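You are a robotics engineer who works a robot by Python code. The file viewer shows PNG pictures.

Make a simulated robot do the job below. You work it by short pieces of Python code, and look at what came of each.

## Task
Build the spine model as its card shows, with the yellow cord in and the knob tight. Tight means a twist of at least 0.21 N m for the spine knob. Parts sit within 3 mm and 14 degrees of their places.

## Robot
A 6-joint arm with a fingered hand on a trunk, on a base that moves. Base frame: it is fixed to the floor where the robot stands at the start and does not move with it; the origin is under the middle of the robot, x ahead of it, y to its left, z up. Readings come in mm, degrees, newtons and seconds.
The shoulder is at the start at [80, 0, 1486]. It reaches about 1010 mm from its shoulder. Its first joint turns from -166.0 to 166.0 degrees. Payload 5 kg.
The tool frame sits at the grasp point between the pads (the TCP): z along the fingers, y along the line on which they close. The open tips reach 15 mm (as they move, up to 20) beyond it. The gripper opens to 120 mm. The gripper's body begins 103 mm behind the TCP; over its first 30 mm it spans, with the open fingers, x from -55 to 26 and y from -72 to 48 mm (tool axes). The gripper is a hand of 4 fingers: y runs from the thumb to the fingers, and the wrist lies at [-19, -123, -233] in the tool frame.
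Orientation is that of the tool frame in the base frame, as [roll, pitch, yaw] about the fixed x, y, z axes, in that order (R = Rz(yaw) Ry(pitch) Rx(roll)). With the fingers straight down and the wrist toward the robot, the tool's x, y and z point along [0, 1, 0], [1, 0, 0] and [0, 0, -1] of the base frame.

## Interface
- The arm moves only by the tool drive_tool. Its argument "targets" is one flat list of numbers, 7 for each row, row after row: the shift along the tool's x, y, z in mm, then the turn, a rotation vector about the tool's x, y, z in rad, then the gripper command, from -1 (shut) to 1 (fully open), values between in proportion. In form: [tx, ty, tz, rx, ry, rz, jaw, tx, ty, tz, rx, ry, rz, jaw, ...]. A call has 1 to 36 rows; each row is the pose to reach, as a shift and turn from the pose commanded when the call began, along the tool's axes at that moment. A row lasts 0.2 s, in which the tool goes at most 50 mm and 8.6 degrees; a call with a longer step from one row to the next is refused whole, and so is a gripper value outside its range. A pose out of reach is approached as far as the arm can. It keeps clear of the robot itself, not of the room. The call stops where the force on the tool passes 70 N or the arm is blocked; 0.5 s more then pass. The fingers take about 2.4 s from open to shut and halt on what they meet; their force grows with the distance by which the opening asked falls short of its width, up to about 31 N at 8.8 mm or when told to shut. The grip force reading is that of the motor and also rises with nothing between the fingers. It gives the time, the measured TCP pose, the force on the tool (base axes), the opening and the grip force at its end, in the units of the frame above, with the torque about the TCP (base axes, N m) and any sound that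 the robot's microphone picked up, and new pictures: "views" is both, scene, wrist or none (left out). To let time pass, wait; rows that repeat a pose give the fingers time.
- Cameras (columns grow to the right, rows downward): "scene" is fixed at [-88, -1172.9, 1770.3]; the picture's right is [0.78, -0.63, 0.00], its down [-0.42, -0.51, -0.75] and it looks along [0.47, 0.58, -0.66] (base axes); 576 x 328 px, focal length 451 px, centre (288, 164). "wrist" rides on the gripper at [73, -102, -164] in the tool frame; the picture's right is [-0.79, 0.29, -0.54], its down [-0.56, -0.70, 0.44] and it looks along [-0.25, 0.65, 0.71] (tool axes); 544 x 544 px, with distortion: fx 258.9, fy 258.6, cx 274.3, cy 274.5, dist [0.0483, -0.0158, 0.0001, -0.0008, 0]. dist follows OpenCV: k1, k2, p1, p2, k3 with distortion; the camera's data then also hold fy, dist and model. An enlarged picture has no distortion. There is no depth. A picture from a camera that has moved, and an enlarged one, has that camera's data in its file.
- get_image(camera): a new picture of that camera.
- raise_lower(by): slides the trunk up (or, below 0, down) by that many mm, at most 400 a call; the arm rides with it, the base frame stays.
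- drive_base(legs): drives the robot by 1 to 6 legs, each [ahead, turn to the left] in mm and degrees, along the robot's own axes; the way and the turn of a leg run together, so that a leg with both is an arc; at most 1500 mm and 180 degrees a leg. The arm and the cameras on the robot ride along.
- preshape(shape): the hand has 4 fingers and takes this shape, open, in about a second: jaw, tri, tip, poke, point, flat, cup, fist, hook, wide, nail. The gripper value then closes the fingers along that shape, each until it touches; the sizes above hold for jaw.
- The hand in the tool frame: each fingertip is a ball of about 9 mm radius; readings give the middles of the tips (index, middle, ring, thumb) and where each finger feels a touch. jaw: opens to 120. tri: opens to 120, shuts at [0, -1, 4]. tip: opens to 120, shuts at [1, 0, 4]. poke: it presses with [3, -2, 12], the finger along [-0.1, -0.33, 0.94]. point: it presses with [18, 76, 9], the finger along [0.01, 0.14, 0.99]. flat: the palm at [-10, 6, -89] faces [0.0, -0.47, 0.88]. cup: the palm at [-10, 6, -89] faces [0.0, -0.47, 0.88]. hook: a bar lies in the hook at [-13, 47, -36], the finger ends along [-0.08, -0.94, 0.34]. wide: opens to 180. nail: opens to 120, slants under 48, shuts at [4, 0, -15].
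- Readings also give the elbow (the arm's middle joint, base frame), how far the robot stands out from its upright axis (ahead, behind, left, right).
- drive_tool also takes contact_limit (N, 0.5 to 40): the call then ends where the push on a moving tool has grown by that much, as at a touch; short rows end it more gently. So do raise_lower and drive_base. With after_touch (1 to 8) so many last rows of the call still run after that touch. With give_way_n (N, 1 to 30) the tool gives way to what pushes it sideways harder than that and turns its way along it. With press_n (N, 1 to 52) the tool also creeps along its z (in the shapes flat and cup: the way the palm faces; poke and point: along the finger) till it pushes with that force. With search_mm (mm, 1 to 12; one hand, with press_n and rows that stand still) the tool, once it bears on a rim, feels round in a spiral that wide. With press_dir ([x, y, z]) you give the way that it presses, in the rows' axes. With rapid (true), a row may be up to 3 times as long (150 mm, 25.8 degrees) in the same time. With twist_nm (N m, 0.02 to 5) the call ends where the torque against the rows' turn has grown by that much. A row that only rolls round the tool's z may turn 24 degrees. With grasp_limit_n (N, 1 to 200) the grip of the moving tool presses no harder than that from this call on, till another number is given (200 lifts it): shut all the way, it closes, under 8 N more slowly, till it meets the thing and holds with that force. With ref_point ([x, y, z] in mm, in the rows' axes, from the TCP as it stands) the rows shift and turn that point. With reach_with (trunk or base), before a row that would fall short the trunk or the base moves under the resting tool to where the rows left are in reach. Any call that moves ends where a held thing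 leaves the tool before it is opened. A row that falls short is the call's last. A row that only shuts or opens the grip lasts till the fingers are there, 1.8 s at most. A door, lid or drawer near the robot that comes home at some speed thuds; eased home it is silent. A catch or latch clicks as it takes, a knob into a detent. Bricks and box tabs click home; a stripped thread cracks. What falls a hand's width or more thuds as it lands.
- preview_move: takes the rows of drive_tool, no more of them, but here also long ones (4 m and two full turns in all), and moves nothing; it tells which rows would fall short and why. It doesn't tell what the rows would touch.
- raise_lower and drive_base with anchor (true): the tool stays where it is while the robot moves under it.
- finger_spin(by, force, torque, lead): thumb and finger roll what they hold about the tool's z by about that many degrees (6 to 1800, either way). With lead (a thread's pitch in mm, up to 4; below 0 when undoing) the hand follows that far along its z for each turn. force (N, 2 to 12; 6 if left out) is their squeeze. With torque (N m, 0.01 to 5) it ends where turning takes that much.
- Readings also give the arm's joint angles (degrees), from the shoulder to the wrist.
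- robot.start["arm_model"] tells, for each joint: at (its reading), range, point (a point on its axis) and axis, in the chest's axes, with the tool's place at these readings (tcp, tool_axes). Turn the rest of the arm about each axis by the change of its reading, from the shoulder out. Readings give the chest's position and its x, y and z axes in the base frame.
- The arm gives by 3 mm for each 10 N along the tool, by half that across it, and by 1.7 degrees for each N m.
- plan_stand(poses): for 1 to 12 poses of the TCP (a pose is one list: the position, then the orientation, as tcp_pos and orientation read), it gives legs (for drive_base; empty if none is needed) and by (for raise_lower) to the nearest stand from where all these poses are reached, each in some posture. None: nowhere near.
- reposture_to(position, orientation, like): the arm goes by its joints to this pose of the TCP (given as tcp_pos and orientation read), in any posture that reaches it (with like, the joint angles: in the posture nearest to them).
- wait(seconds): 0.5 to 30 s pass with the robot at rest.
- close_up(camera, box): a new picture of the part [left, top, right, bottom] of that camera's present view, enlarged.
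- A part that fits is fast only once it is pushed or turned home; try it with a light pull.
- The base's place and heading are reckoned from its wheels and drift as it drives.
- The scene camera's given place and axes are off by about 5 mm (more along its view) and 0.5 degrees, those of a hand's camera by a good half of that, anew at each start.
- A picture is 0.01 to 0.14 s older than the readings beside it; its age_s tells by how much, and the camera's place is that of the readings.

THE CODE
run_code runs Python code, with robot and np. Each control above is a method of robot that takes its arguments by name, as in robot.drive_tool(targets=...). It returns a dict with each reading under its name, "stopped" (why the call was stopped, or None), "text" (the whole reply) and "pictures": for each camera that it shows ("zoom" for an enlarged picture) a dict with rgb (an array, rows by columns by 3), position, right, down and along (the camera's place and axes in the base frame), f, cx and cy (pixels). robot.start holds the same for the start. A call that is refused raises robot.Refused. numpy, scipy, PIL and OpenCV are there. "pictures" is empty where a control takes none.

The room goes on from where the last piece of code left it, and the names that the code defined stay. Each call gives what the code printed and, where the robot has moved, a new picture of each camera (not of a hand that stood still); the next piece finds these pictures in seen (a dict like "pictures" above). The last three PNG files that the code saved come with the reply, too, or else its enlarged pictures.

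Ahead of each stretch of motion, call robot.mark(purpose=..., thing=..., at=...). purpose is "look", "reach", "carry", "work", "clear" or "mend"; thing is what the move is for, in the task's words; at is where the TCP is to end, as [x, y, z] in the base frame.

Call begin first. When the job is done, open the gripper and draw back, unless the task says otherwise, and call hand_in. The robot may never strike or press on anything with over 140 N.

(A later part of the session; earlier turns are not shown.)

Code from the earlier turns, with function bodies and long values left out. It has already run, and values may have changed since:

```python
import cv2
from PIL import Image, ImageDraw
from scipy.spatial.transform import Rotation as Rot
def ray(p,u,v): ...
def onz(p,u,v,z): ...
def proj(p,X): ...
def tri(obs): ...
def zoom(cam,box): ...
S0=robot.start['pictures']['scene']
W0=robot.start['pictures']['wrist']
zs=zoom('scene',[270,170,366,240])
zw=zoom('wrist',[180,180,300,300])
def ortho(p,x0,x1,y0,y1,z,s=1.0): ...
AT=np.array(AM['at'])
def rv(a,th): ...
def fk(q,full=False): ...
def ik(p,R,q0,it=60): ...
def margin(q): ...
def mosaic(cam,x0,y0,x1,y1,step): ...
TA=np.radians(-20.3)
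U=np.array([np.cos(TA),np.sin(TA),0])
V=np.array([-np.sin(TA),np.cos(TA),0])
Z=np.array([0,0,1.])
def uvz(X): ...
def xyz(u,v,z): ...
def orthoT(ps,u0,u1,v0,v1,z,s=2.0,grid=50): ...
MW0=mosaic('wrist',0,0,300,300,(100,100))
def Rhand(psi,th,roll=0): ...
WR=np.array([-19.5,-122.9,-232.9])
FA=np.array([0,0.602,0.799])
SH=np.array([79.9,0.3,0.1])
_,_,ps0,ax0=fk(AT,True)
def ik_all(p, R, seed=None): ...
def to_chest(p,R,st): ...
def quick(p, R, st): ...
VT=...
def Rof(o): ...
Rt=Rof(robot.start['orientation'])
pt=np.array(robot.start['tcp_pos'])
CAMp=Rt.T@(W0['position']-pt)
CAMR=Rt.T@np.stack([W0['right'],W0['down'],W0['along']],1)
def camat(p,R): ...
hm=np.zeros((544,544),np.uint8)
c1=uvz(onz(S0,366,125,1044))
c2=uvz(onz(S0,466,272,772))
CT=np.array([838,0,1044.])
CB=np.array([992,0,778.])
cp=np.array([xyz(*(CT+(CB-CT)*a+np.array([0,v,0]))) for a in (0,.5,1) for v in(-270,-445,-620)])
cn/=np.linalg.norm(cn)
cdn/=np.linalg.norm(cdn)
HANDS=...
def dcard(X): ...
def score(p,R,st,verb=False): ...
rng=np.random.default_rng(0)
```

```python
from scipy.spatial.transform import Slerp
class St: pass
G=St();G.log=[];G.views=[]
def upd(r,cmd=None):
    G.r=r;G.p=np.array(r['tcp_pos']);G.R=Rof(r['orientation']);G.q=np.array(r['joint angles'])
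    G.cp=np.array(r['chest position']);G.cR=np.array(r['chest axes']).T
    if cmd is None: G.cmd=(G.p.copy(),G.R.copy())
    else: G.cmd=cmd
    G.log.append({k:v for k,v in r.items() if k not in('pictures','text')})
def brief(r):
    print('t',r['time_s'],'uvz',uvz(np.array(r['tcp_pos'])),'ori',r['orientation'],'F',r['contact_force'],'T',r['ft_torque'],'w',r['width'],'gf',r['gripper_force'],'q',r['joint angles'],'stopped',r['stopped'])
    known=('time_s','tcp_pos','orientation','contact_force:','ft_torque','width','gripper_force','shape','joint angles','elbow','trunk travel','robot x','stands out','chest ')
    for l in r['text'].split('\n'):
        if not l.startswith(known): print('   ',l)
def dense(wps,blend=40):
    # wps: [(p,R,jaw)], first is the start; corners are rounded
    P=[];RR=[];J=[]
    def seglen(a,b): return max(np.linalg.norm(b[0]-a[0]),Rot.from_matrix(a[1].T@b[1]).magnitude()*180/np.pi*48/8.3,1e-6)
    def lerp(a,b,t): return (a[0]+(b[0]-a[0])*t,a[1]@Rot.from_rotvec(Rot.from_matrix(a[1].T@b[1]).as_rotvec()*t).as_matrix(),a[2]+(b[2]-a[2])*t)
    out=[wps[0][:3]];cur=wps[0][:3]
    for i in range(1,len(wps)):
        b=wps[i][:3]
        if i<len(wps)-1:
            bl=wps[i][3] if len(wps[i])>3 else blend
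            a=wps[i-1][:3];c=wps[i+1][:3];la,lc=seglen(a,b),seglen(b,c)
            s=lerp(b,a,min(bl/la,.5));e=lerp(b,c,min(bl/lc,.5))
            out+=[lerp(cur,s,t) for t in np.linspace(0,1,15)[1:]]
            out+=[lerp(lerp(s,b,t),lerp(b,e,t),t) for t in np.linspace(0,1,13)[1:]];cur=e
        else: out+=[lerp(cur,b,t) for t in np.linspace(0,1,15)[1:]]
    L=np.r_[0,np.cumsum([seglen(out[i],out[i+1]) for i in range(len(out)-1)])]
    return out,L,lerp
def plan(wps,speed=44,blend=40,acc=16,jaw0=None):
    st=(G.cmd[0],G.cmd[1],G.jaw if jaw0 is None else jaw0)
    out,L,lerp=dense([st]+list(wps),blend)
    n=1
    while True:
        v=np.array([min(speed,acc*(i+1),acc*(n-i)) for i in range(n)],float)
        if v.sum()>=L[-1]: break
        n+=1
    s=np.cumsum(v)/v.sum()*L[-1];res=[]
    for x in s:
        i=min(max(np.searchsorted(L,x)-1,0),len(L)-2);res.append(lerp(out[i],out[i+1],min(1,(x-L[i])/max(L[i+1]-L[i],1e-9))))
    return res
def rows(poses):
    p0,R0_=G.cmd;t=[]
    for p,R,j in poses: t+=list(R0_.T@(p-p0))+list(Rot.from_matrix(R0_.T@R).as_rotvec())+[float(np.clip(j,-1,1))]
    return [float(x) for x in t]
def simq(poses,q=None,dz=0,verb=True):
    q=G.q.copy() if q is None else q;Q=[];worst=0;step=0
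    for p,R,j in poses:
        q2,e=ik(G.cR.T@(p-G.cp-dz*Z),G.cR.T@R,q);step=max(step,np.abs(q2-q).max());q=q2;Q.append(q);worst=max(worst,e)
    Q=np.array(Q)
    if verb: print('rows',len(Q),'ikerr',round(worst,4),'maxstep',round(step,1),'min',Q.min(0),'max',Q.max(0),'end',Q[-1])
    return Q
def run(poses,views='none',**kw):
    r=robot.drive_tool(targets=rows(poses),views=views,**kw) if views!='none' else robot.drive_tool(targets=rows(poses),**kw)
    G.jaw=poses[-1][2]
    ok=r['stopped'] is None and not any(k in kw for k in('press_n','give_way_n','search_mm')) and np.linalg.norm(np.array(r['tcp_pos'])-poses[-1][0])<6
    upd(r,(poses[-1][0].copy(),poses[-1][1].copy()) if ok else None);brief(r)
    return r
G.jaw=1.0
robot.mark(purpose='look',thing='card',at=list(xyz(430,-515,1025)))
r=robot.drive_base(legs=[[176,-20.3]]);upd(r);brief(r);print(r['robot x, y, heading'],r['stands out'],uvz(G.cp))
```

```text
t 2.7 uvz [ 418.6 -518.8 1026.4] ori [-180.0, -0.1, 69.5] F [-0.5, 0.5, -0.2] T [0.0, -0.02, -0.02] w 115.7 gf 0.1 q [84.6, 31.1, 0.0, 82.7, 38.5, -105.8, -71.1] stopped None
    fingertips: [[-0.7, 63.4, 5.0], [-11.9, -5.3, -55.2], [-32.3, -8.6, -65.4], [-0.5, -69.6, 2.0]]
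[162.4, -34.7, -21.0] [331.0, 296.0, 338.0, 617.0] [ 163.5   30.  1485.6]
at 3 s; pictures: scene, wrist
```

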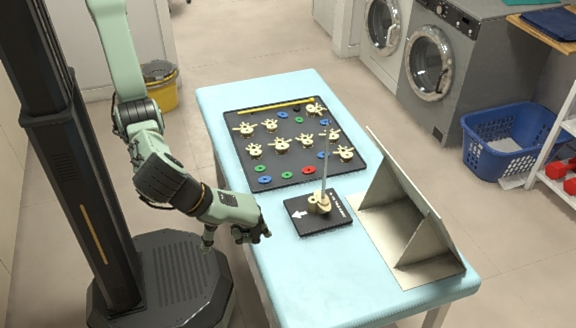

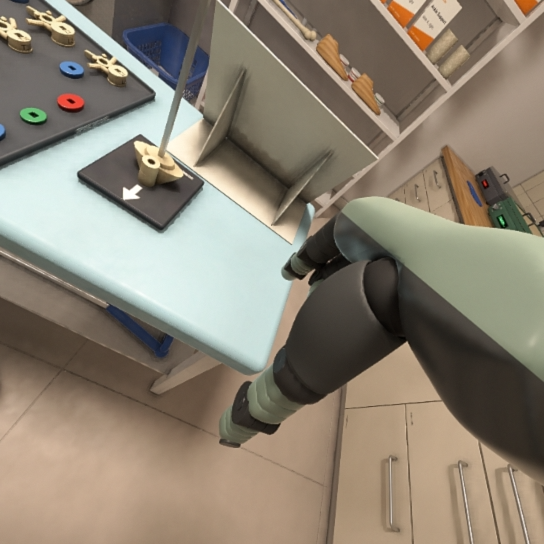

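```python
def snap(name,box=(0,0,544,544),step=(136,136)):
    w=robot.get_image(camera='wrist')['pictures']['wrist']
    d=dict(name=name,full=w,tiles=mosaic('wrist',*box,step),p=G.p.copy(),R=G.R.copy(),tips=np.array(G.r['fingertips']));G.views.append(d);return d
v1=snap('afterdrive',(0,0,400,300),(100,100))
st=(163.5,30,-0.5,1485.6)
best=(score(xyz(830,-411,1169),Rhand(-31,0),st),xyz(830,-411,1169),Rhand(-31,0));print(best[0])
res=[]
for trial in range(4):
    best=(-1,)
    for i in range(8000):
        R=Rhand(rng.uniform(-60,10),rng.uniform(-30,30),rng.uniform(-30,30))
        d=xyz(1,rng.uniform(-.8,-.3),rng.uniform(-.4,0));w=xyz(st[0]+80,st[1],st[3])+d/np.linalg.norm(d)*rng.uniform(720,734)
        p=w-R@WR;s=score(p,R,st)
        if s>best[0]: best=(s,p,R)
    if best[0]<0: continue
    for i in range(2500):
        R=Rot.from_rotvec(rng.normal(size=3)*.03).as_matrix()@best[2];p=best[1]+best[2]@WR-R@WR+rng.normal(size=3)*6;s=score(p,R,st)
        if s>best[0]: best=(s,p,R)
    res.append(best);print(round(best[0],3),uvz(best[1]),'x',np.round(uvz(best[2][:,0]),2).tolist(),'z',np.round(uvz(best[2][:,2]),2).tolist());score(best[1],best[2],st,True)
best=max(res,key=lambda b:b[0])
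print(proj(camat(best[1],best[2]),cp))
pl=plan([(xyz(500,-490,1200),Rhand(70,0),0.0,120),(best[1]+[0,0,40]-U*120,Rhand(0,0),0.0,120),(best[1],best[2],0.0)])
Q=simq(pl);print([uvz(p[0]).round().tolist() for p in pl])
print(robot.preview_move(targets=rows(pl))['text'])
Image.fromarray(v1['full']['rgb']).save('a.png')
```

```text
-1
0.439 [ 805.  -399.1 1097.4] x [0.79, -0.6, -0.12] z [0.04, 0.25, -0.97]
D 732.7947495926015 pitch 107.42670703760118 clear 55.96017930955469 res [0.99, 0.86, 0.67, 0.61, 0.55, 0.46, 0.4, 0.38, 0.33] cam [ 918.2 -405.  1271.2]
0.446 [ 804.6 -401.2 1103.1] x [0.78, -0.61, -0.12] z [0.03, 0.24, -0.97]
D 734.0936776376844 pitch 107.6977325583083 clear 60.28363591458397 res [0.98, 0.85, 0.67, 0.62, 0.56, 0.47, 0.41, 0.38, 0.34] cam [ 919.8 -405.9 1275.6]
0.442 [ 803.5 -398.  1100.4] x [0.79, -0.59, -0.14] z [0.04, 0.28, -0.96]
D 734.9630317080174 pitch 107.82990899222133 clear 60.17794772017754 res [0.96, 0.86, 0.69, 0.6, 0.55, 0.47, 0.4, 0.38, 0.33] cam [ 917.3 -409.  1273.5]
0.43 [ 805.1 -394.6 1093.6] x [0.81, -0.57, -0.14] z [0.05, 0.31, -0.95]
D 733.9935852141069 pitch 107.35017534219905 clear 55.961709332812944 res [0.94, 0.87, 0.7, 0.58, 0.54, 0.46, 0.38, 0.36, 0.32] cam [ 915.4 -409.1 1268.8]
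[[216.9 506.9]
 [199.7 287. ]
 [183.7 118.3]
 [ 93.4 484.4]
 [ 93.  310.9]
 [ 89.8 170.8]
 [ 15.1 470.2]
 [ 20.5 327.1]
 [ 23.9 206.8]]
rows 21 ikerr 0.0001 maxstep 12.8 min [  31.7   29.4    0.    36.2  -33.  -112.7  -67.9] max [  84.    63.3    0.   114.2   38.4 -106.1   88.4] end [  31.7   63.3    0.    36.2  -25.4 -107.6   88.4]
[[425.0, -517.0, 1040.0], [438.0, -512.0, 1067.0], [455.0, -506.0, 1105.0], [475.0, -499.0, 1141.0], [498.0, -489.0, 1170.0], [520.0, -480.0, 1183.0], [541.0, -470.0, 1186.0], [560.0, -461.0, 1181.0], [579.0, -452.0, 1176.0], [598.0, -443.0, 1170.0], [618.0, -433.0, 1164.0], [637.0, -424.0, 1158.0], [656.0, -416.0, 1152.0], [676.0, -410.0, 1145.0], [697.0, -406.0, 1139.0], [718.0, -403.0, 1132.0], [739.0, -401.0, 1125.0], [760.0, -401.0, 1118.0], [781.0, -401.0, 1111.0], [797.0, -401.0, 1106.0], [805.0, -401.0, 1103.0]]
every row is in reach
fingertips at the last pose, as now bent (base frame): [[563.0, -687.0, 1084.0], [608.0, -655.0, 1158.0], [599.0, -637.0, 1171.0], [676.0, -621.0, 1115.0]]
at 3 s; pictures: scene, wrist, a.png
```

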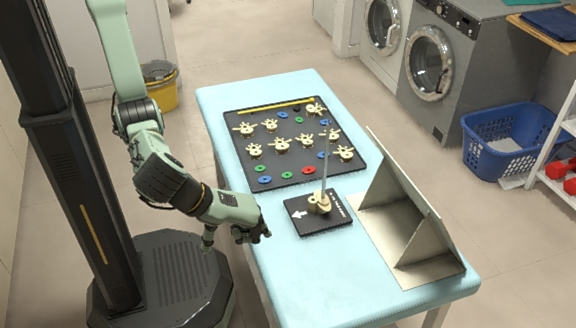

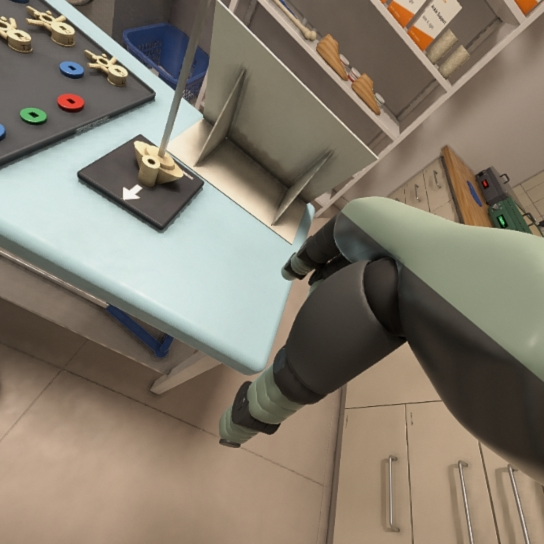

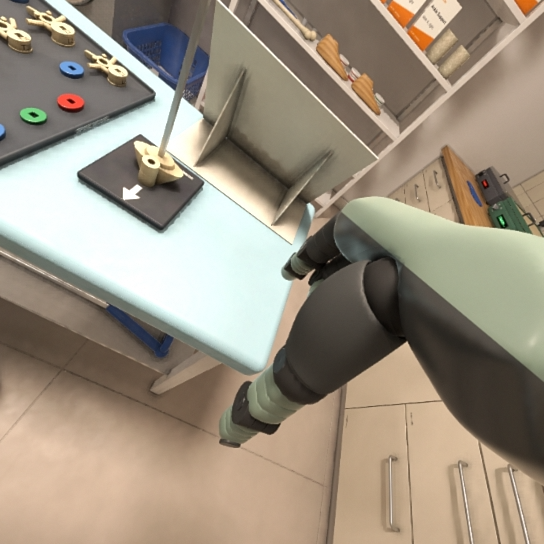

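```python
ROD=xyz(712,-294,0)
def clear(poses):
    o=[]
    for p,R,j in poses:
        Hs=HANDS.copy();w=(j+1)*30+9;Hs[0,1]=w;Hs[1,1]=-w
        H=p+Hs[:,:3]@R.T
        dr=np.hypot(np.linalg.norm((H-ROD)[:,:2],axis=1),np.maximum(H[:,2]-1122,0))-Hs[:,3]
        o.append((dr.min(),(dcard(H)-Hs[:,3]).min(),(H[:,2]-Hs[:,3]).min()))
    o=np.array(o);print('clear rod/card/lowest z',o.min(0),o.argmin(0))
pc=best[1]+np.array([0,0,6.]);Rc=best[2]
pl=plan([(xyz(520,-490,1190),Rhand(70,0),0.0,120),(pc+[0,0,70]-U*90-V*10,Rhand(-10,0),0.0,120),(pc,Rc,0.0)])
Q=simq(pl);clear(pl)
robot.mark(purpose='look',thing='card',at=list(pc))
r=run(pl)
v2=snap('card',(0,100,272,544),(91,111))
```

```text
rows 21 ikerr 0.0001 maxstep 13.0 min [  31.7   31.1    0.    37.   -35.4 -114.   -67.8] max [  83.8   63.5    0.   111.6   38.3 -106.3   88. ] end [  31.7   63.5    0.    37.   -25.6 -108.3   88. ]
clear rod/card/lowest z [  82.1   59.8 1022.3] [15 20  0]
t 7.2 uvz [ 805.9 -398.2 1109. ] ori [-168.1, 6.9, -58.3] F [0.2, 1.0, 0.1] T [-0.01, -0.02, 0.03] w 58.2 gf 0.1 q [31.4, 62.9, 0.0, 38.4, -25.7, -109.3, 87.9] stopped None
    fingertips: [[0.3, 38.6, 5.9], [-12.1, -3.8, -55.9], [-32.3, -8.4, -64.8], [-1.1, -39.5, 4.1]]
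    joints allow a turn about the tool's z of: [0.0, -160.0]
at 7 s; pictures: scene, wrist, 066_zoom.png, 067_zoom.png, 068_zoom.png
```

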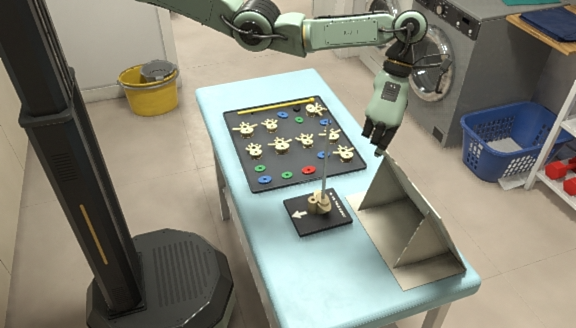

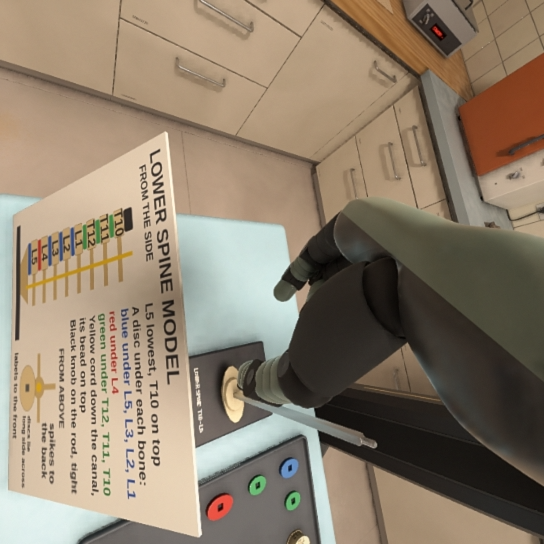

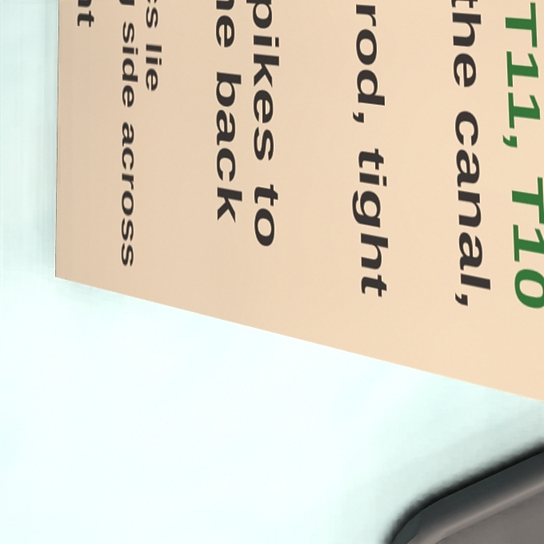

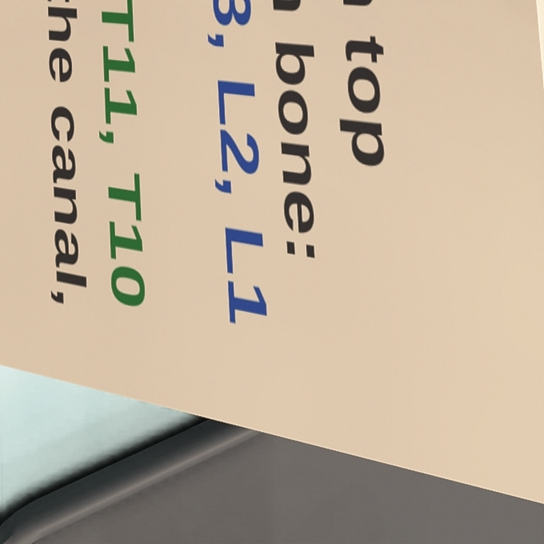

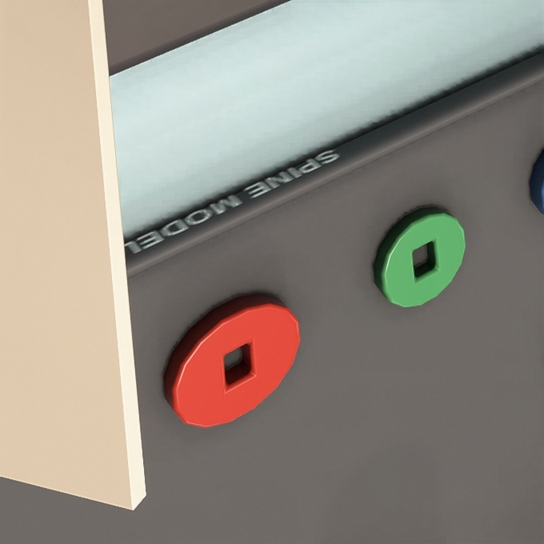

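```python
def planeview(ps,o,ex,ey,w,h,s):
    A,B=np.meshgrid(np.arange(w*s)/s,np.arange(h*s)/s)
    P=o+A.ravel()[:,None]*ex+B.ravel()[:,None]*ey
    out=np.zeros(A.shape+(3,),np.uint8)
    for p in ps:
        uv=proj(p,P).astype(np.float32);hh,ww=p['rgb'].shape[:2]
        mx=uv[:,0].reshape(A.shape)-.5;my=uv[:,1].reshape(A.shape)-.5
        ok=(mx>=-.5)&(mx<=ww-.5)&(my>=-.5)&(my<=hh-.5)
        out[ok]=cv2.remap(p['rgb'],mx,my,cv2.INTER_CUBIC,borderMode=cv2.BORDER_REPLICATE)[ok]
    return out
v2['tiles']+=mosaic('wrist',272,362,454,544,(91,91))
Image.fromarray(planeview([v2['full']]+v2['tiles'],xyz(838,-660,1044)-cdn*20,V,cdn,440,350,2.6)).save('a.png')
zr=zoom('wrist',[300,390,390,480]);Image.fromarray(zr['rgb']).save('b.png')
zr2=zoom('wrist',[190,350,280,440]);Image.fromarray(zr2['rgb']).save('c.png')
```

```text
at 7 s; pictures: a.png, b.png, c.png
```

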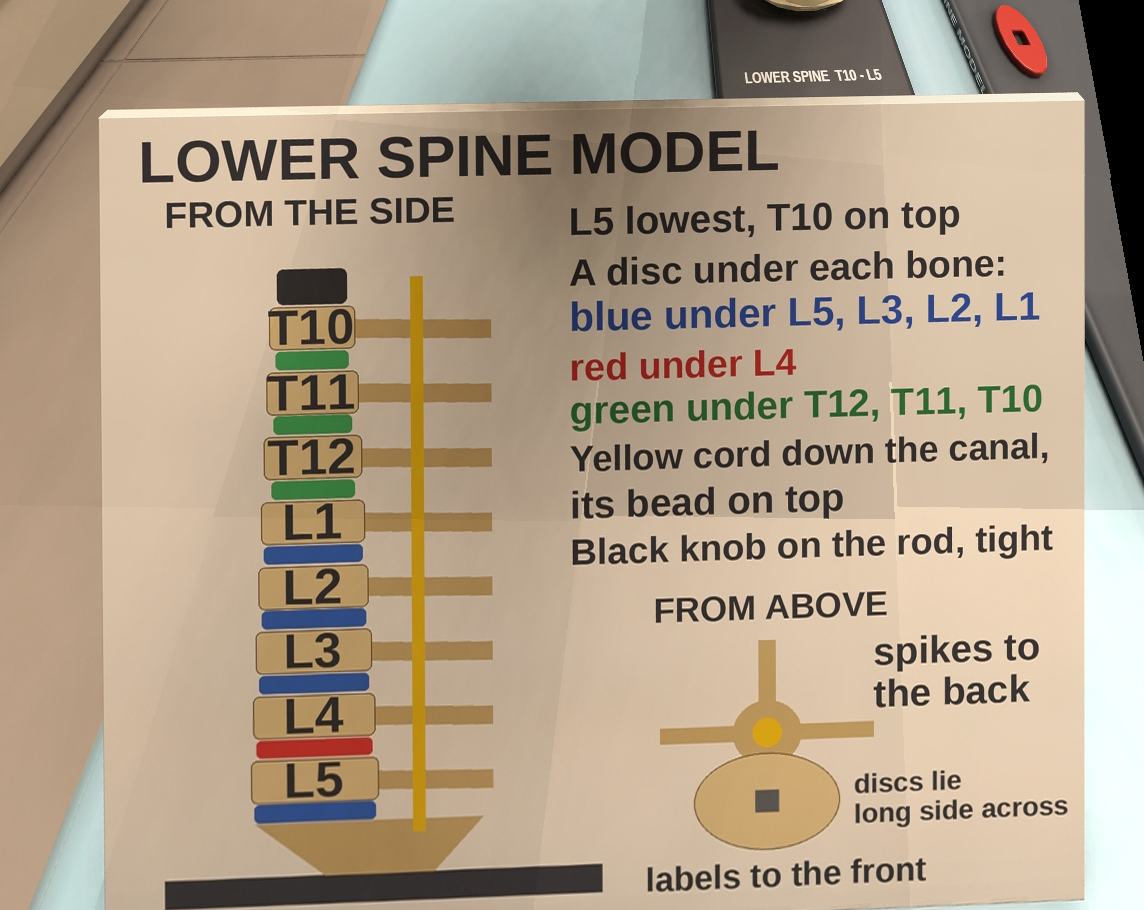

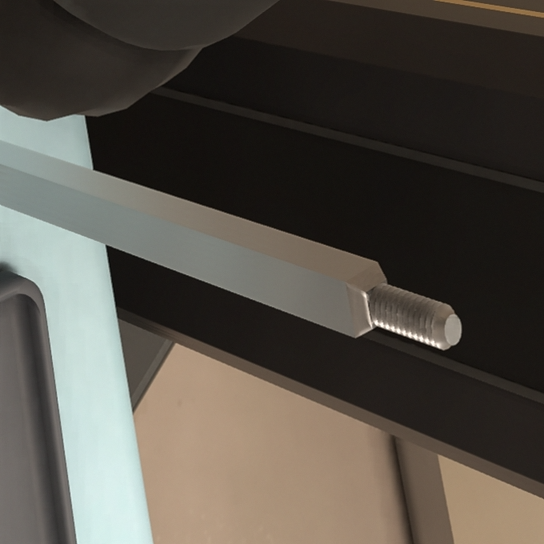

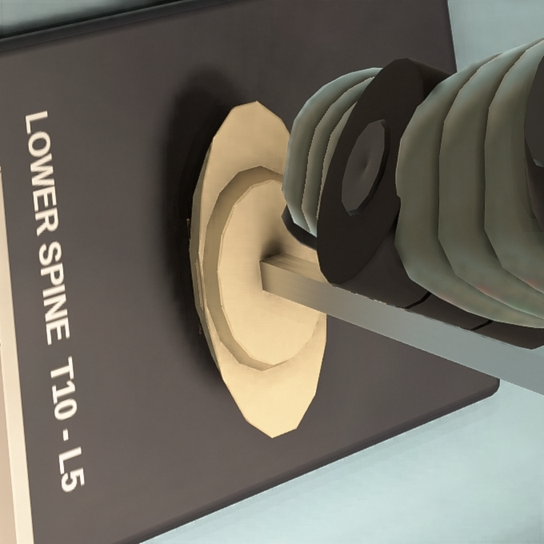

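```python
zh=zoom('scene',[335,95,431,160]);
def drawtool(z,p,R,pts,fn,scale=2):
    im=cv2.resize(z['rgb'],None,fx=scale,fy=scale,interpolation=cv2.INTER_CUBIC)
    for x in pts:
        X=p+R@np.array(x[:3]);uv=proj(z,X)[0]*scale;rad=(x[3] if len(x)>3 else 9)*z['f']/((X-z['position'])@z['along'])*scale
        cv2.circle(im,(int(uv[0]),int(uv[1])),int(rad),(255,0,0),1)
    Image.fromarray(im).save(fn)
drawtool(zh,G.p,G.R,G.r['fingertips'],'a.png')
zw_=zoom('wrist',[220,190,440,410]);drawtool(zw_,G.p,G.R,G.r['fingertips'],'b.png')
MS1=mosaic('scene',210,85,402,250,(96,55))
Image.fromarray(orthoT(MS1,520,960,-380,300,785,1.8)).save('c.png')
```

```text
at 7 s; pictures: a.png, b.png, c.png
```

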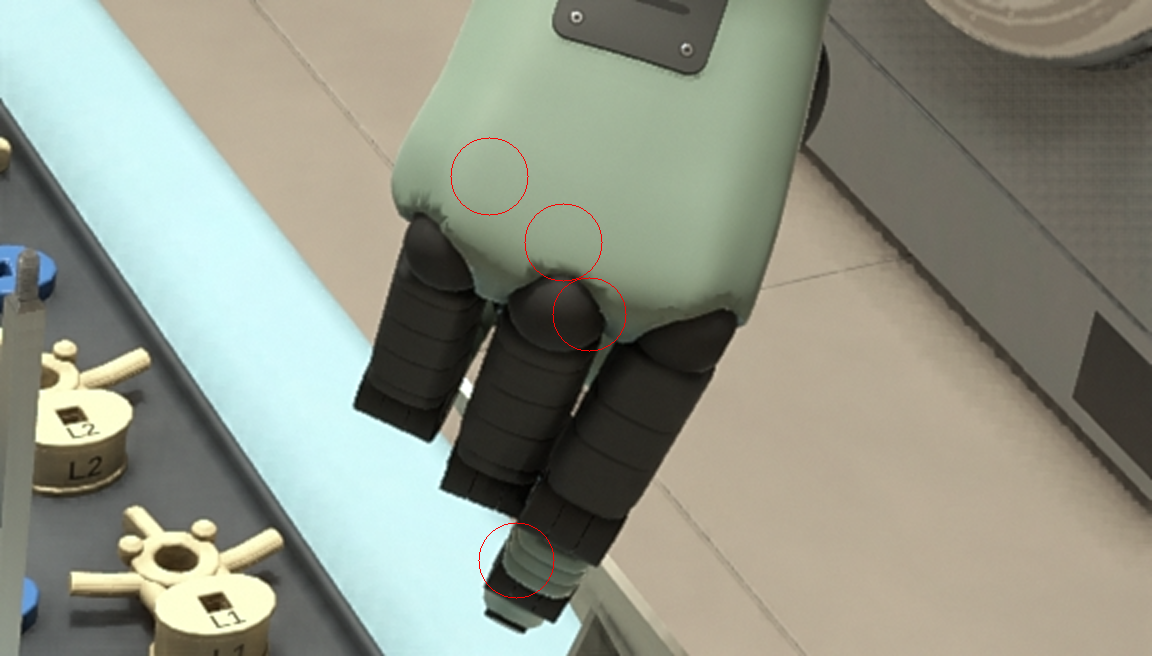

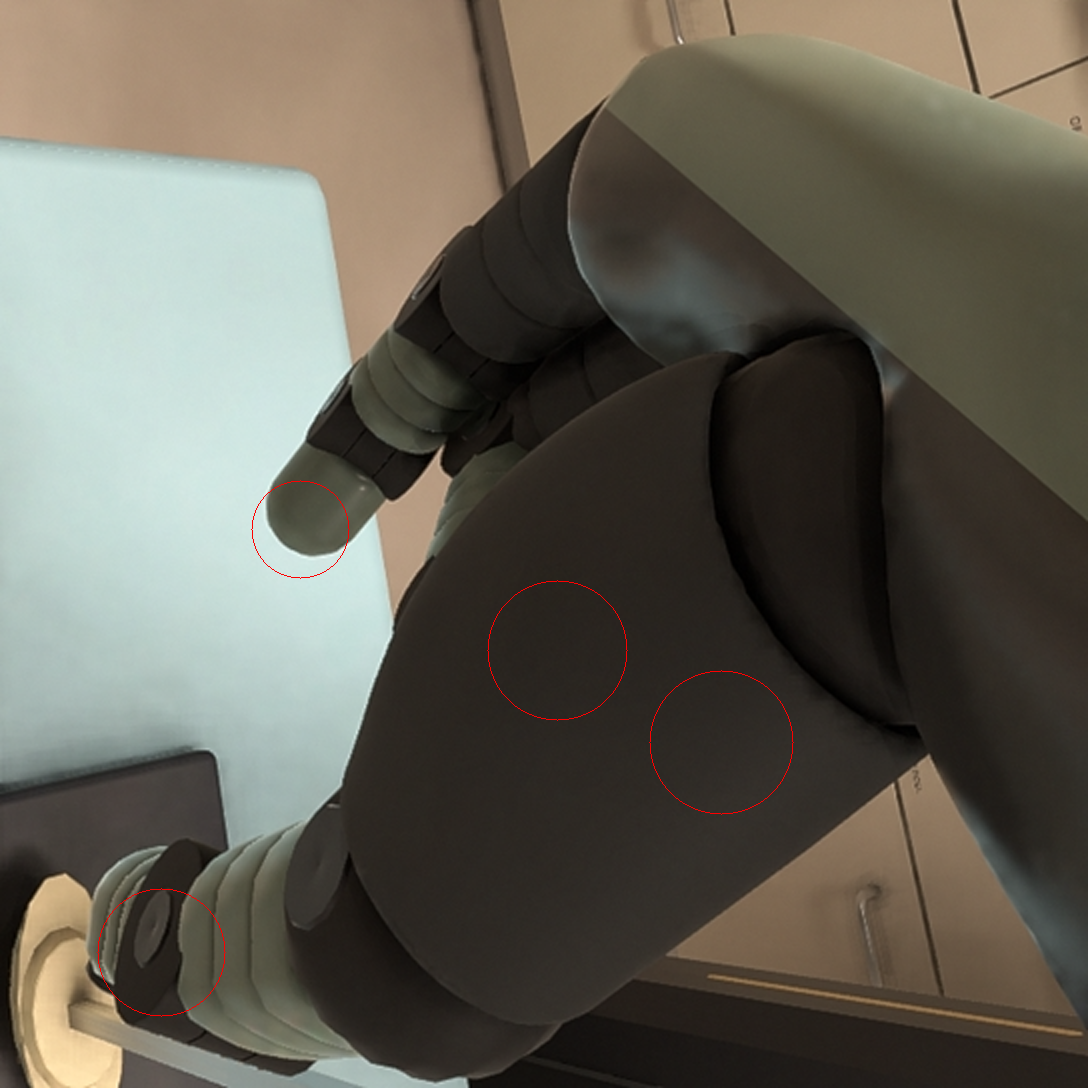

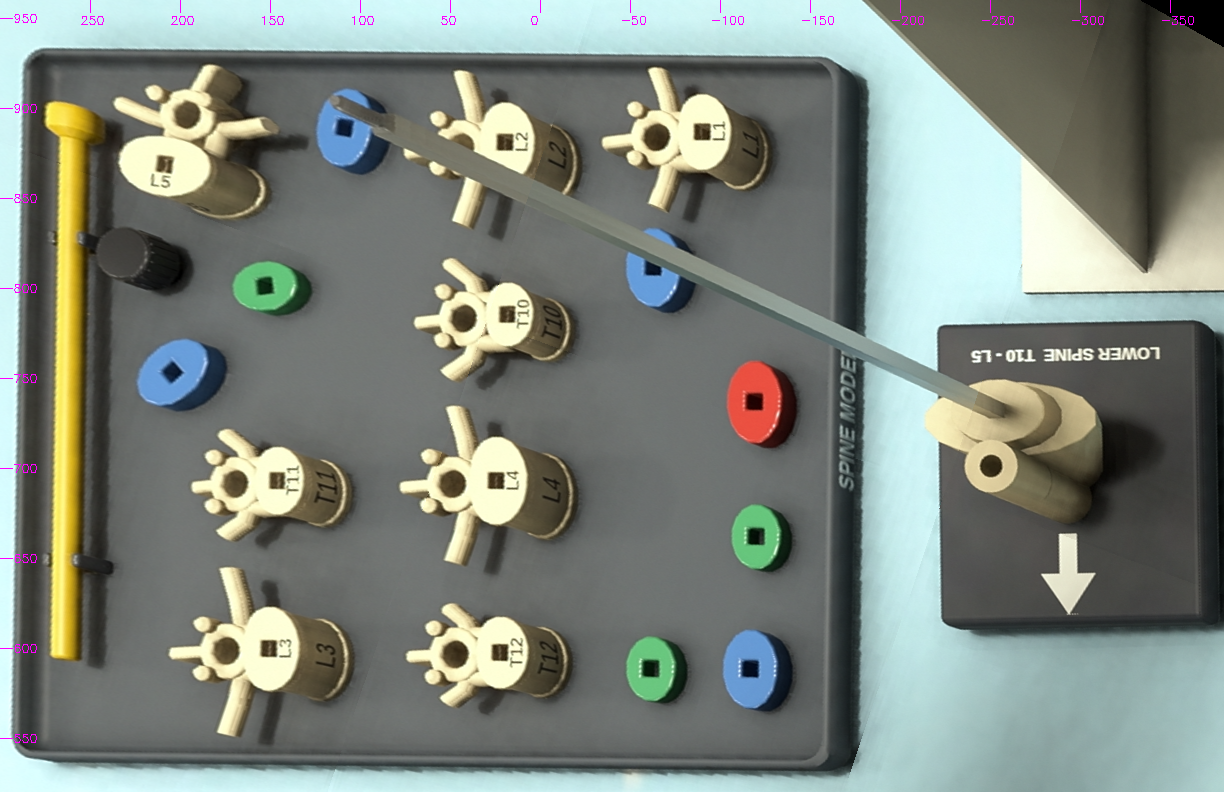

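```python
v0=dict(name='start',full=W0,tiles=MW0,p=pt,R=Rt); vs=dict(name='scene',full=S0,tiles=MS1)
def besttile(view,X):
    b=None
    for t in view['tiles']:
        if (X-t['position'])@t['along']<=0: continue
        uv=proj(t,X)[0];h,w=t['rgb'].shape[:2];m=min(uv[0],uv[1],w-uv[0],h-uv[1])
        if m>0 and (b is None or m>b[0]): b=(m,t)
    return None if b is None else b[1]
def patch(view,c,half=25,s=6):
    t=besttile(view,xyz(*c))
    if t is None: return np.zeros((int(2*half*s),int(2*half*s),3),np.uint8)
    return orthoT([view['full']]+[x for x in view['tiles'] if x is not t]+[t],c[0]-half,c[0]+half,c[1]-half,c[1]+half,c[2],s,0)
F=dict(red=(733,-118,786),g1=(658,-119,784),g0=(586,-61,784),b0=(586,-117,786))
rowsim=[]
for vw in (vs,v0,v1,v2):
    rowsim.append(np.hstack([patch(vw,c,30,5) for c in F.values()]))
Image.fromarray(np.vstack(rowsim)).save('a.png')
```

```text
at 7 s; pictures: a.png
```

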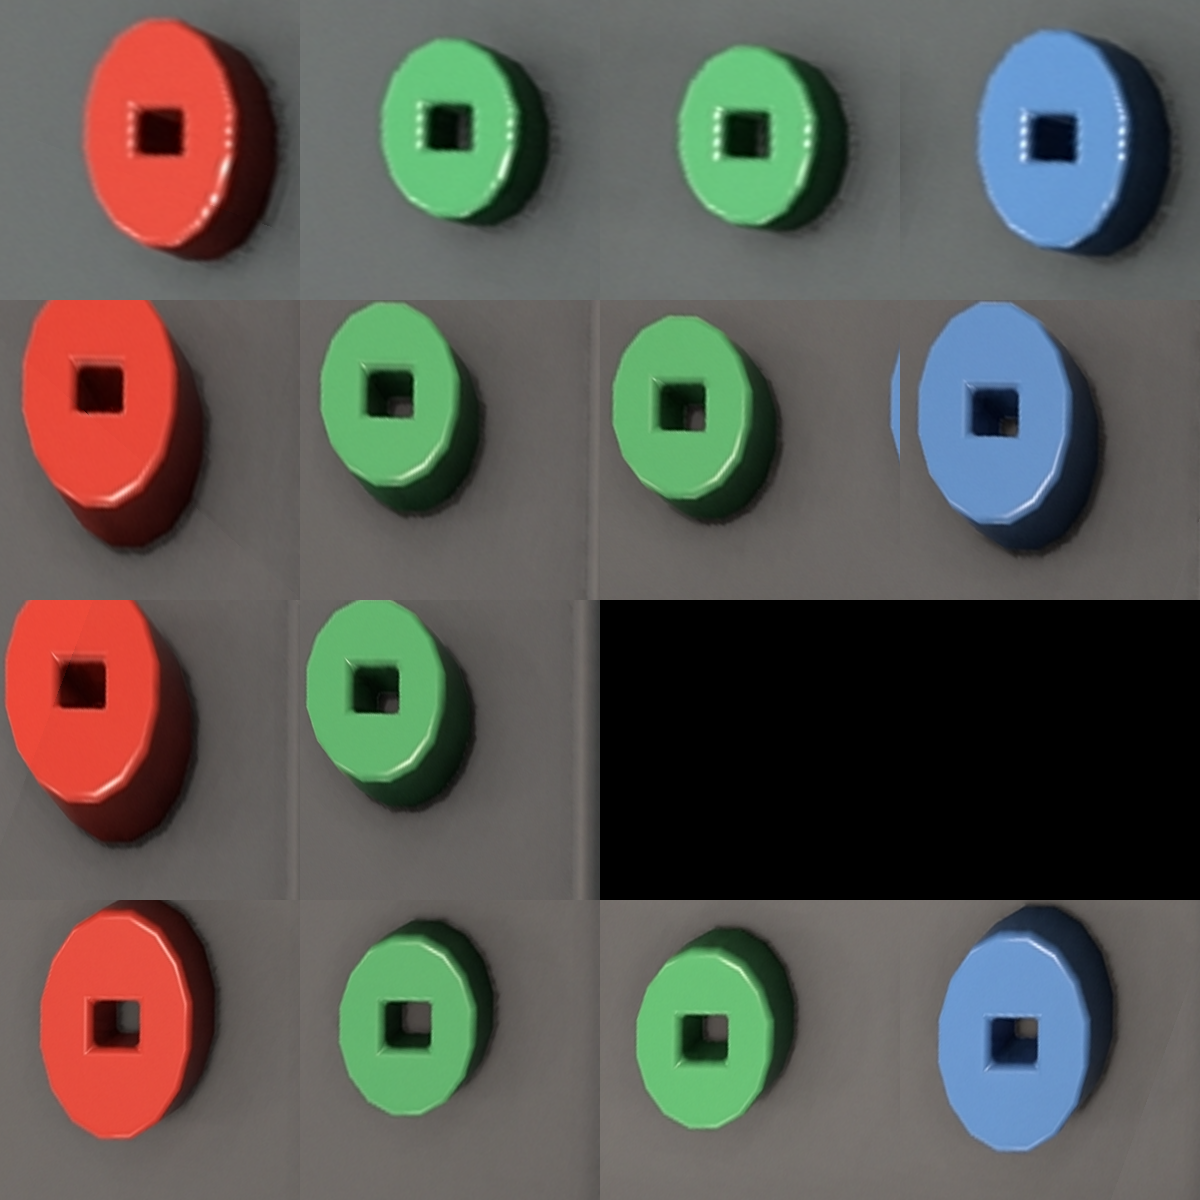

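```python
def f18(x,y): return 235+(x-288)/3.28,190+(y-164)/3.28
th=proj(S0,pt+Rt@np.array([-.5,-69.6,2]))[0];print(th,f18(192,276))
off=th-np.array(f18(192,276))
for n,(x,y,tx) in dict(PIP=(357,200,-47),DIP=(310,213,-44),tip=(284,184,-33),MCP=(347,150,-45)).items():
    o,d=ray(S0,*(np.array(f18(x,y))+off));o=Rt.T@(o-pt);d=Rt.T@d;print(n,o+d*(tx-o[0])/d[0])
from scipy.optimize import least_squares
OBS=[]  # (feature, view, ray origin, ray dir) in nominal frames
def addpatch(f,vw,c,px,py,half=30,s=5,w=1):
    X=xyz(c[0]+half-py/s,c[1]+half-px/s,c[2]);o=np.array(vw['full']['position'],float);d=X-o;OBS.append((f,vw,d/np.linalg.norm(d),w))
def addpix(f,vw,p,u,v,w=1): OBS.append((f,vw,ray(p,u,v)[1],w))
cent={0:[(159,132),(447,128),(743,135),(1051,138)],1:[(98,386),(389,393),(681,405),(993,410)],2:[(80,681),(375,686)],3:[(114,1025),(406,1024),(703,1039),(1013,1040)]}
for i,vw in enumerate((vs,v0,v1,v2)):
    for j,(x,y) in enumerate(cent[i]):
        f=list(F)[j];addpatch(f,vw,F[f],x-300*j,y-300*i)
addpix('rodtop',v2,zr,453,329)
addpix('arrow',vs,zs,166,216);addpix('arrow',v0,zw,164,315);addpix('tube',vs,zs,264,138);addpix('tube',v0,zw,308,198)
addpix('cardc',vs,zs,413,124);addpix('cardc',v0,zw,348,140)
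za=zoom('scene',[300,100,380,146]);Image.fromarray(cv2.resize(za['rgb'],None,fx=2,fy=2,interpolation=cv2.INTER_CUBIC)).save('a.png')
def show(vw,X,half=40,s=3):
    t=besttile(vw,X);uv=proj(t,X)[0];x0,y0=int(uv[0])-half,int(uv[1])-half
    M=np.array([[s,0,-x0*s+(s-1)/2],[0,s,-y0*s+(s-1)/2]],float)
    z=dict(t);z['rgb']=cv2.warpAffine(t['rgb'],M,(2*half*s,2*half*s),flags=cv2.INTER_CUBIC);z['f']=t['f']*s;z['cx']=(t['cx']-x0)*s;z['cy']=(t['cy']-y0)*s;z.pop('fy',None)
    return z
sh=[show(v1,xyz(*c),60,3) for c in[(620,-285,785),(685,-287,833),(812,-252,772)]]
Image.fromarray(np.hstack([z['rgb'] for z in sh])).save('b.png')
```

```text
[206.2 221.4] (205.73170731707316, 224.14634146341464)
PIP [-47.   35.  -40.2]
DIP [-44.   -0.1 -48.4]
tip [-33.  -10.7 -73.1]
MCP [-45.   31.2 -87. ]
at 7 s; pictures: a.png, b.png
```

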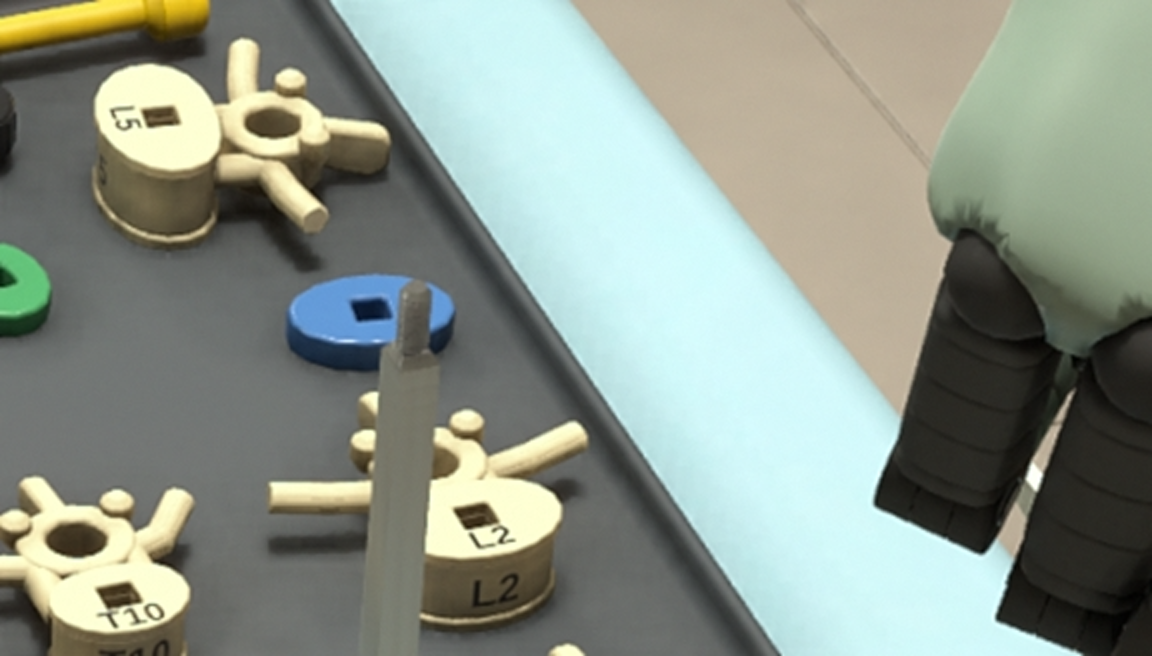

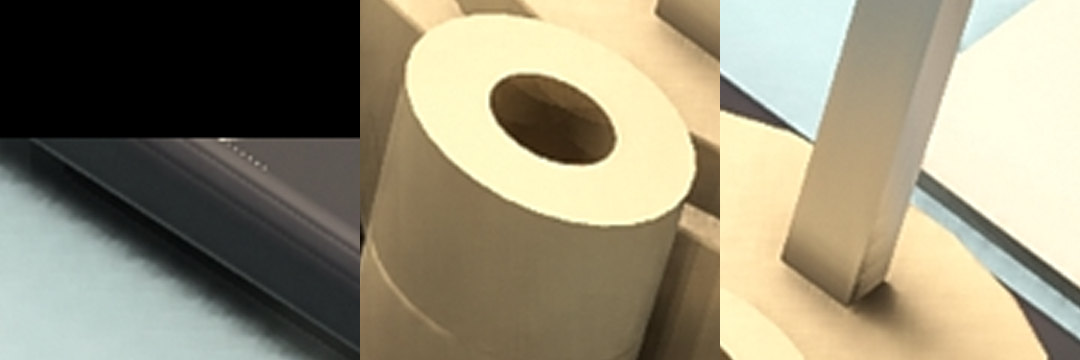

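```python
addpix('rodtop',vs,za,416/2,289/2);addpix('tube',v1,sh[1],193,118)
PK=dict(b2=(880,100,0),b1=(805,-65,0),b0=(586,-117,0),b3a=(748,195,125),b3b=(748,195,35),red=(733,-118,0),g2=(795,145,85),L4=(686,30,0),L3=(595,160,0),L2=(872,30,0),L1=(875,-80,0),T12=(593,30,0))
for cz in (1300,1350,1400,1450):
    st=(163.5,30,-0.5,cz);o=[]
    for n,(u,v,ps_) in PK.items():
        D,pi,ez=quick(xyz(u,v,790),Rhand(ps_,30),st);o.append(f"{n}:{D:.0f}/{pi and round(pi)}")
    for ps_ in (0,-10,90):
      for z in (840,1150):
        D,pi,ez=quick(xyz(712,-285,z),Rhand(ps_,30),st);o.append(f"rod{ps_},{z}:{D:.0f}/{pi and round(pi)}/{ez and round(ez)}")
    print(cz,' '.join(o))
for cz in (1150,1200,1250,1300,1350):
    st=(163.5,30,-0.5,cz);o=[]
    for ps_,th_ in ((167,30),(160,30),(152,30),(167,25),(160,25),(77,30)):
        D,pi,ez=quick(xyz(857,180,795),Rhand(ps_,th_),st);o.append(f"L5 {ps_},{th_}:{D:.0f}/{pi and round(pi)}/{ez and round(ez)}")
    print(cz,' '.join(o))
```

```text
1300 b2:626/90 b1:534/84 b0:382/77 b3a:576/88 b3b:493/81 red:478/81 g2:525/70 L4:461/97 L3:462/116 L2:601/87 L1:591/80 T12:404/101 rod0,840:470/77/897 rod0,1150:388/125/1013 rod-10,840:479/82/899 rod-10,1150:399/125/1016 rod90,840:626/100/962 rod90,1150:567/123/1080
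1350 b2:653/84 b1:565/78 b0:424/70 b3a:605/83 b3b:526/74 red:513/74 g2:557/62 L4:496/91 L3:497/110 L2:629/81 L1:620/74 T12:444/95 rod0,840:500/69/945 rod0,1150:386/119/1027 rod-10,840:509/75/946 rod-10,1150:397/119/1031 rod90,840:649/94/1008 rod90,1150:566/121/1100
1400 b2:682/78 b1:599/71 b0:468/63 b3a:637/76 b3b:562/67 red:550/68 g2:591/54 L4:535/85 L3:535/105 L2:660/75 L1:651/67 T12:487/89 rod0,840:534/62/994 rod0,1150:391/111/1049 rod-10,840:541/68/995 rod-10,1150:401/113/1052 rod90,840:675/88/1058 rod90,1150:569/118/1124
1450 b2:714/71 b1:635/65 b0:513/57 b3a:671/70 b3b:601/61 red:589/61 g2:627/47 L4:574/79 L3:575/99 L2:693/68 L1:684/60 T12:530/84 rod0,840:569/54/1043 rod0,1150:401/103/1078 rod-10,840:577/61/1045 rod-10,1150:412/106/1081 rod90,840:704/82/1114 rod90,1150:576/114/1153
1150 L5 167,30:734/110/984 L5 160,30:716/109/950 L5 152,30:693/107/920 L5 167,25:715/111/955 L5 160,25:698/109/931 L5 77,30:494/87/787
1200 L5 167,30:747/102/1046 L5 160,30:729/104/997 L5 152,30:707/103/962 L5 167,25:728/105/1000 L5 160,25:710/104/972 L5 77,30:513/80/826
1250 L5 167,30:763/None/None L5 160,30:745/96/1062 L5 152,30:724/97/1012 L5 167,25:743/98/1062 L5 160,25:726/98/1022 L5 77,30:535/72/868
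1300 L5 167,30:781/None/None L5 160,30:764/None/None L5 152,30:743/89/1080 L5 167,25:762/None/None L5 160,25:745/90/1091 L5 77,30:562/64/913
1350 L5 167,30:803/None/None L5 160,30:786/None/None L5 152,30:766/None/None L5 167,25:783/None/None L5 160,25:766/None/None L5 77,30:591/56/961
at 7 s; pictures: none, as the robot has not moved
```

```python
Rg=Rhand(0,30)
jw=lambda w:(w/60.-1)
pl=plan([(xyz(812,-300,1185),Rhand(-25,8),jw(50),80),(xyz(835,-100,1140),Rhand(-8,22),jw(45),100),(xyz(865,85,930),Rg,jw(42))])
Q=simq(pl);clear(pl)
pv=robot.preview_move(targets=rows(pl+[(xyz(880,100,788),Rg,0)]))['text'];print(pv)
if 'every row' in pv:
    robot.mark(purpose='reach',thing='blue disc',at=list(xyz(880,100,788)))
    r=run(pl)
    v3=snap('overtray',(0,90,364,544),(91,91))
    Image.fromarray(orthoT([v3['full']]+v3['tiles'],620,960,-200,300,786,2.4)).save('a.png')
```

```text
rows 16 ikerr 0.0628 maxstep 13.3 min [ -20.2   19.5    0.    47.1  -44.8 -115.    74.8] max [ 30.4  59.3   0.  102.5 -27.7 -85.5 119.1] end [-20.2  20.    0.   77.4 -44.8 -85.5 119.1]
clear rod/card/lowest z [ 73.6  67.7 913.7] [ 3  0 15]
would fall short: row 3, 4, 5, 6, 7, 8, 9 (row 3: joint 5 at its end (1 is at the shoulder); short by 43.0 mm and 7.0 degrees; another posture of the arm reaches the last pose; with reach_with the robot looks for a place from which the rows are in reach)
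fingertips at the last pose, as now bent (base frame): [[849.0, -249.0, 782.0], [826.0, -195.0, 829.0], [806.0, -183.0, 826.0], [876.0, -175.0, 783.0]]
at 7 s; pictures: scene, wrist
```

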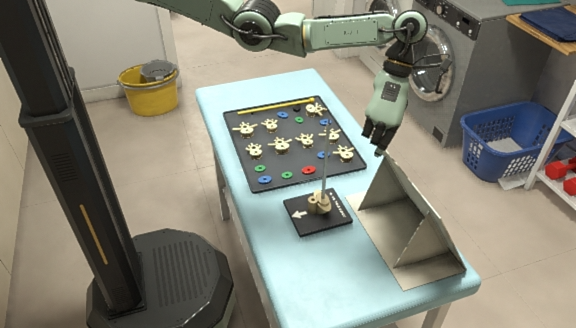

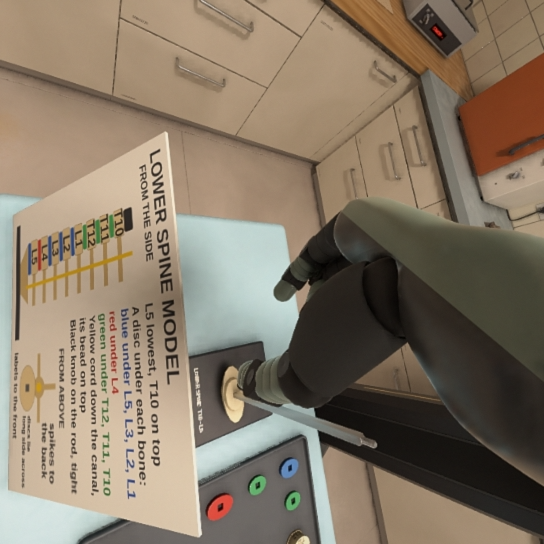

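```python
def ok(pl):
    pv=robot.preview_move(targets=rows(pl))['text'];g='every row' in pv
    if not g: print(pv)
    return g
pl=plan([(xyz(830,-310,1150),Rhand(-8,22),jw(50),80),(xyz(845,-120,1110),Rhand(0,30),jw(45),100),(xyz(865,85,930),Rg,jw(42))])
Q=simq(pl);clear(pl)
if ok(pl+[(xyz(880,100,788),Rg,0)]):
    robot.mark(purpose='reach',thing='blue disc',at=list(xyz(880,100,788)))
    r=run(pl)
    v3=snap('overtray',(0,90,364,544),(91,91))
    Image.fromarray(orthoT([v3['full']]+v3['tiles'],620,960,-200,300,786,2.4)).save('a.png')
```

```text
rows 18 ikerr 0.0001 maxstep 12.0 min [ -20.2   17.1    0.    45.4  -44.8 -111.3   71.3] max [ 31.1  59.8   0.  107.  -26.5 -85.5 119.1] end [-20.2  20.    0.   77.4 -44.8 -85.5 119.1]
clear rod/card/lowest z [ 60.3  62.1 913.7] [ 7  0 17]
t 11.2 uvz [864.6  85.3 928.6] ori [179.7, -29.8, -20.0] F [0.2, 0.6, -1.0] T [0.01, -0.02, -0.04] w 43.6 gf 0.2 q [-20.4, 20.3, 0.0, 76.7, -45.0, -85.5, 119.3] stopped None
    fingertips: [[-0.3, 31.0, 4.7], [-12.1, -3.8, -55.9], [-32.3, -8.4, -64.8], [0.0, -30.3, 3.2]]
    joints allow a turn about the tool's z of: [70.0, -80.0]
Traceback (most recent call last):
  File "code22", line 11, in <module>
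    v3=snap('overtray',(0,90,364,544),(91,91))
  File "code14", line 4, in snap
    d=dict(name=name,full=w,tiles=mosaic('wrist',*box,step),p=G.p.copy(),R=G.R.copy(),tips=np.array(G.r['fingertips']));G.views.append(d);return d
                                  ~~~~~~^^^^^^^^^^^^^^^^^^^
  File "code9", line 6, in mosaic
    out.append(zoom(cam,[x,y,x+step[0],y+step[1]]))
               ~~~~^^^^^^^^^^^^^^^^^^^^^^^^^^^^^^^
  File "code3", line 31, in zoom
    return robot.close_up(camera=cam,box=[int(b) for b in box])['pictures']['zoom']
           ~~~~~~~~~~~~~~^^^^^^^^^^^^^^^^^^^^^^^^^^^^^^^^^^^^^^
Refused: 545 is not a number from 0 to 544
at 11 s; pictures: scene, wrist, 103_zoom.png, 104_zoom.png, 105_zoom.png
```

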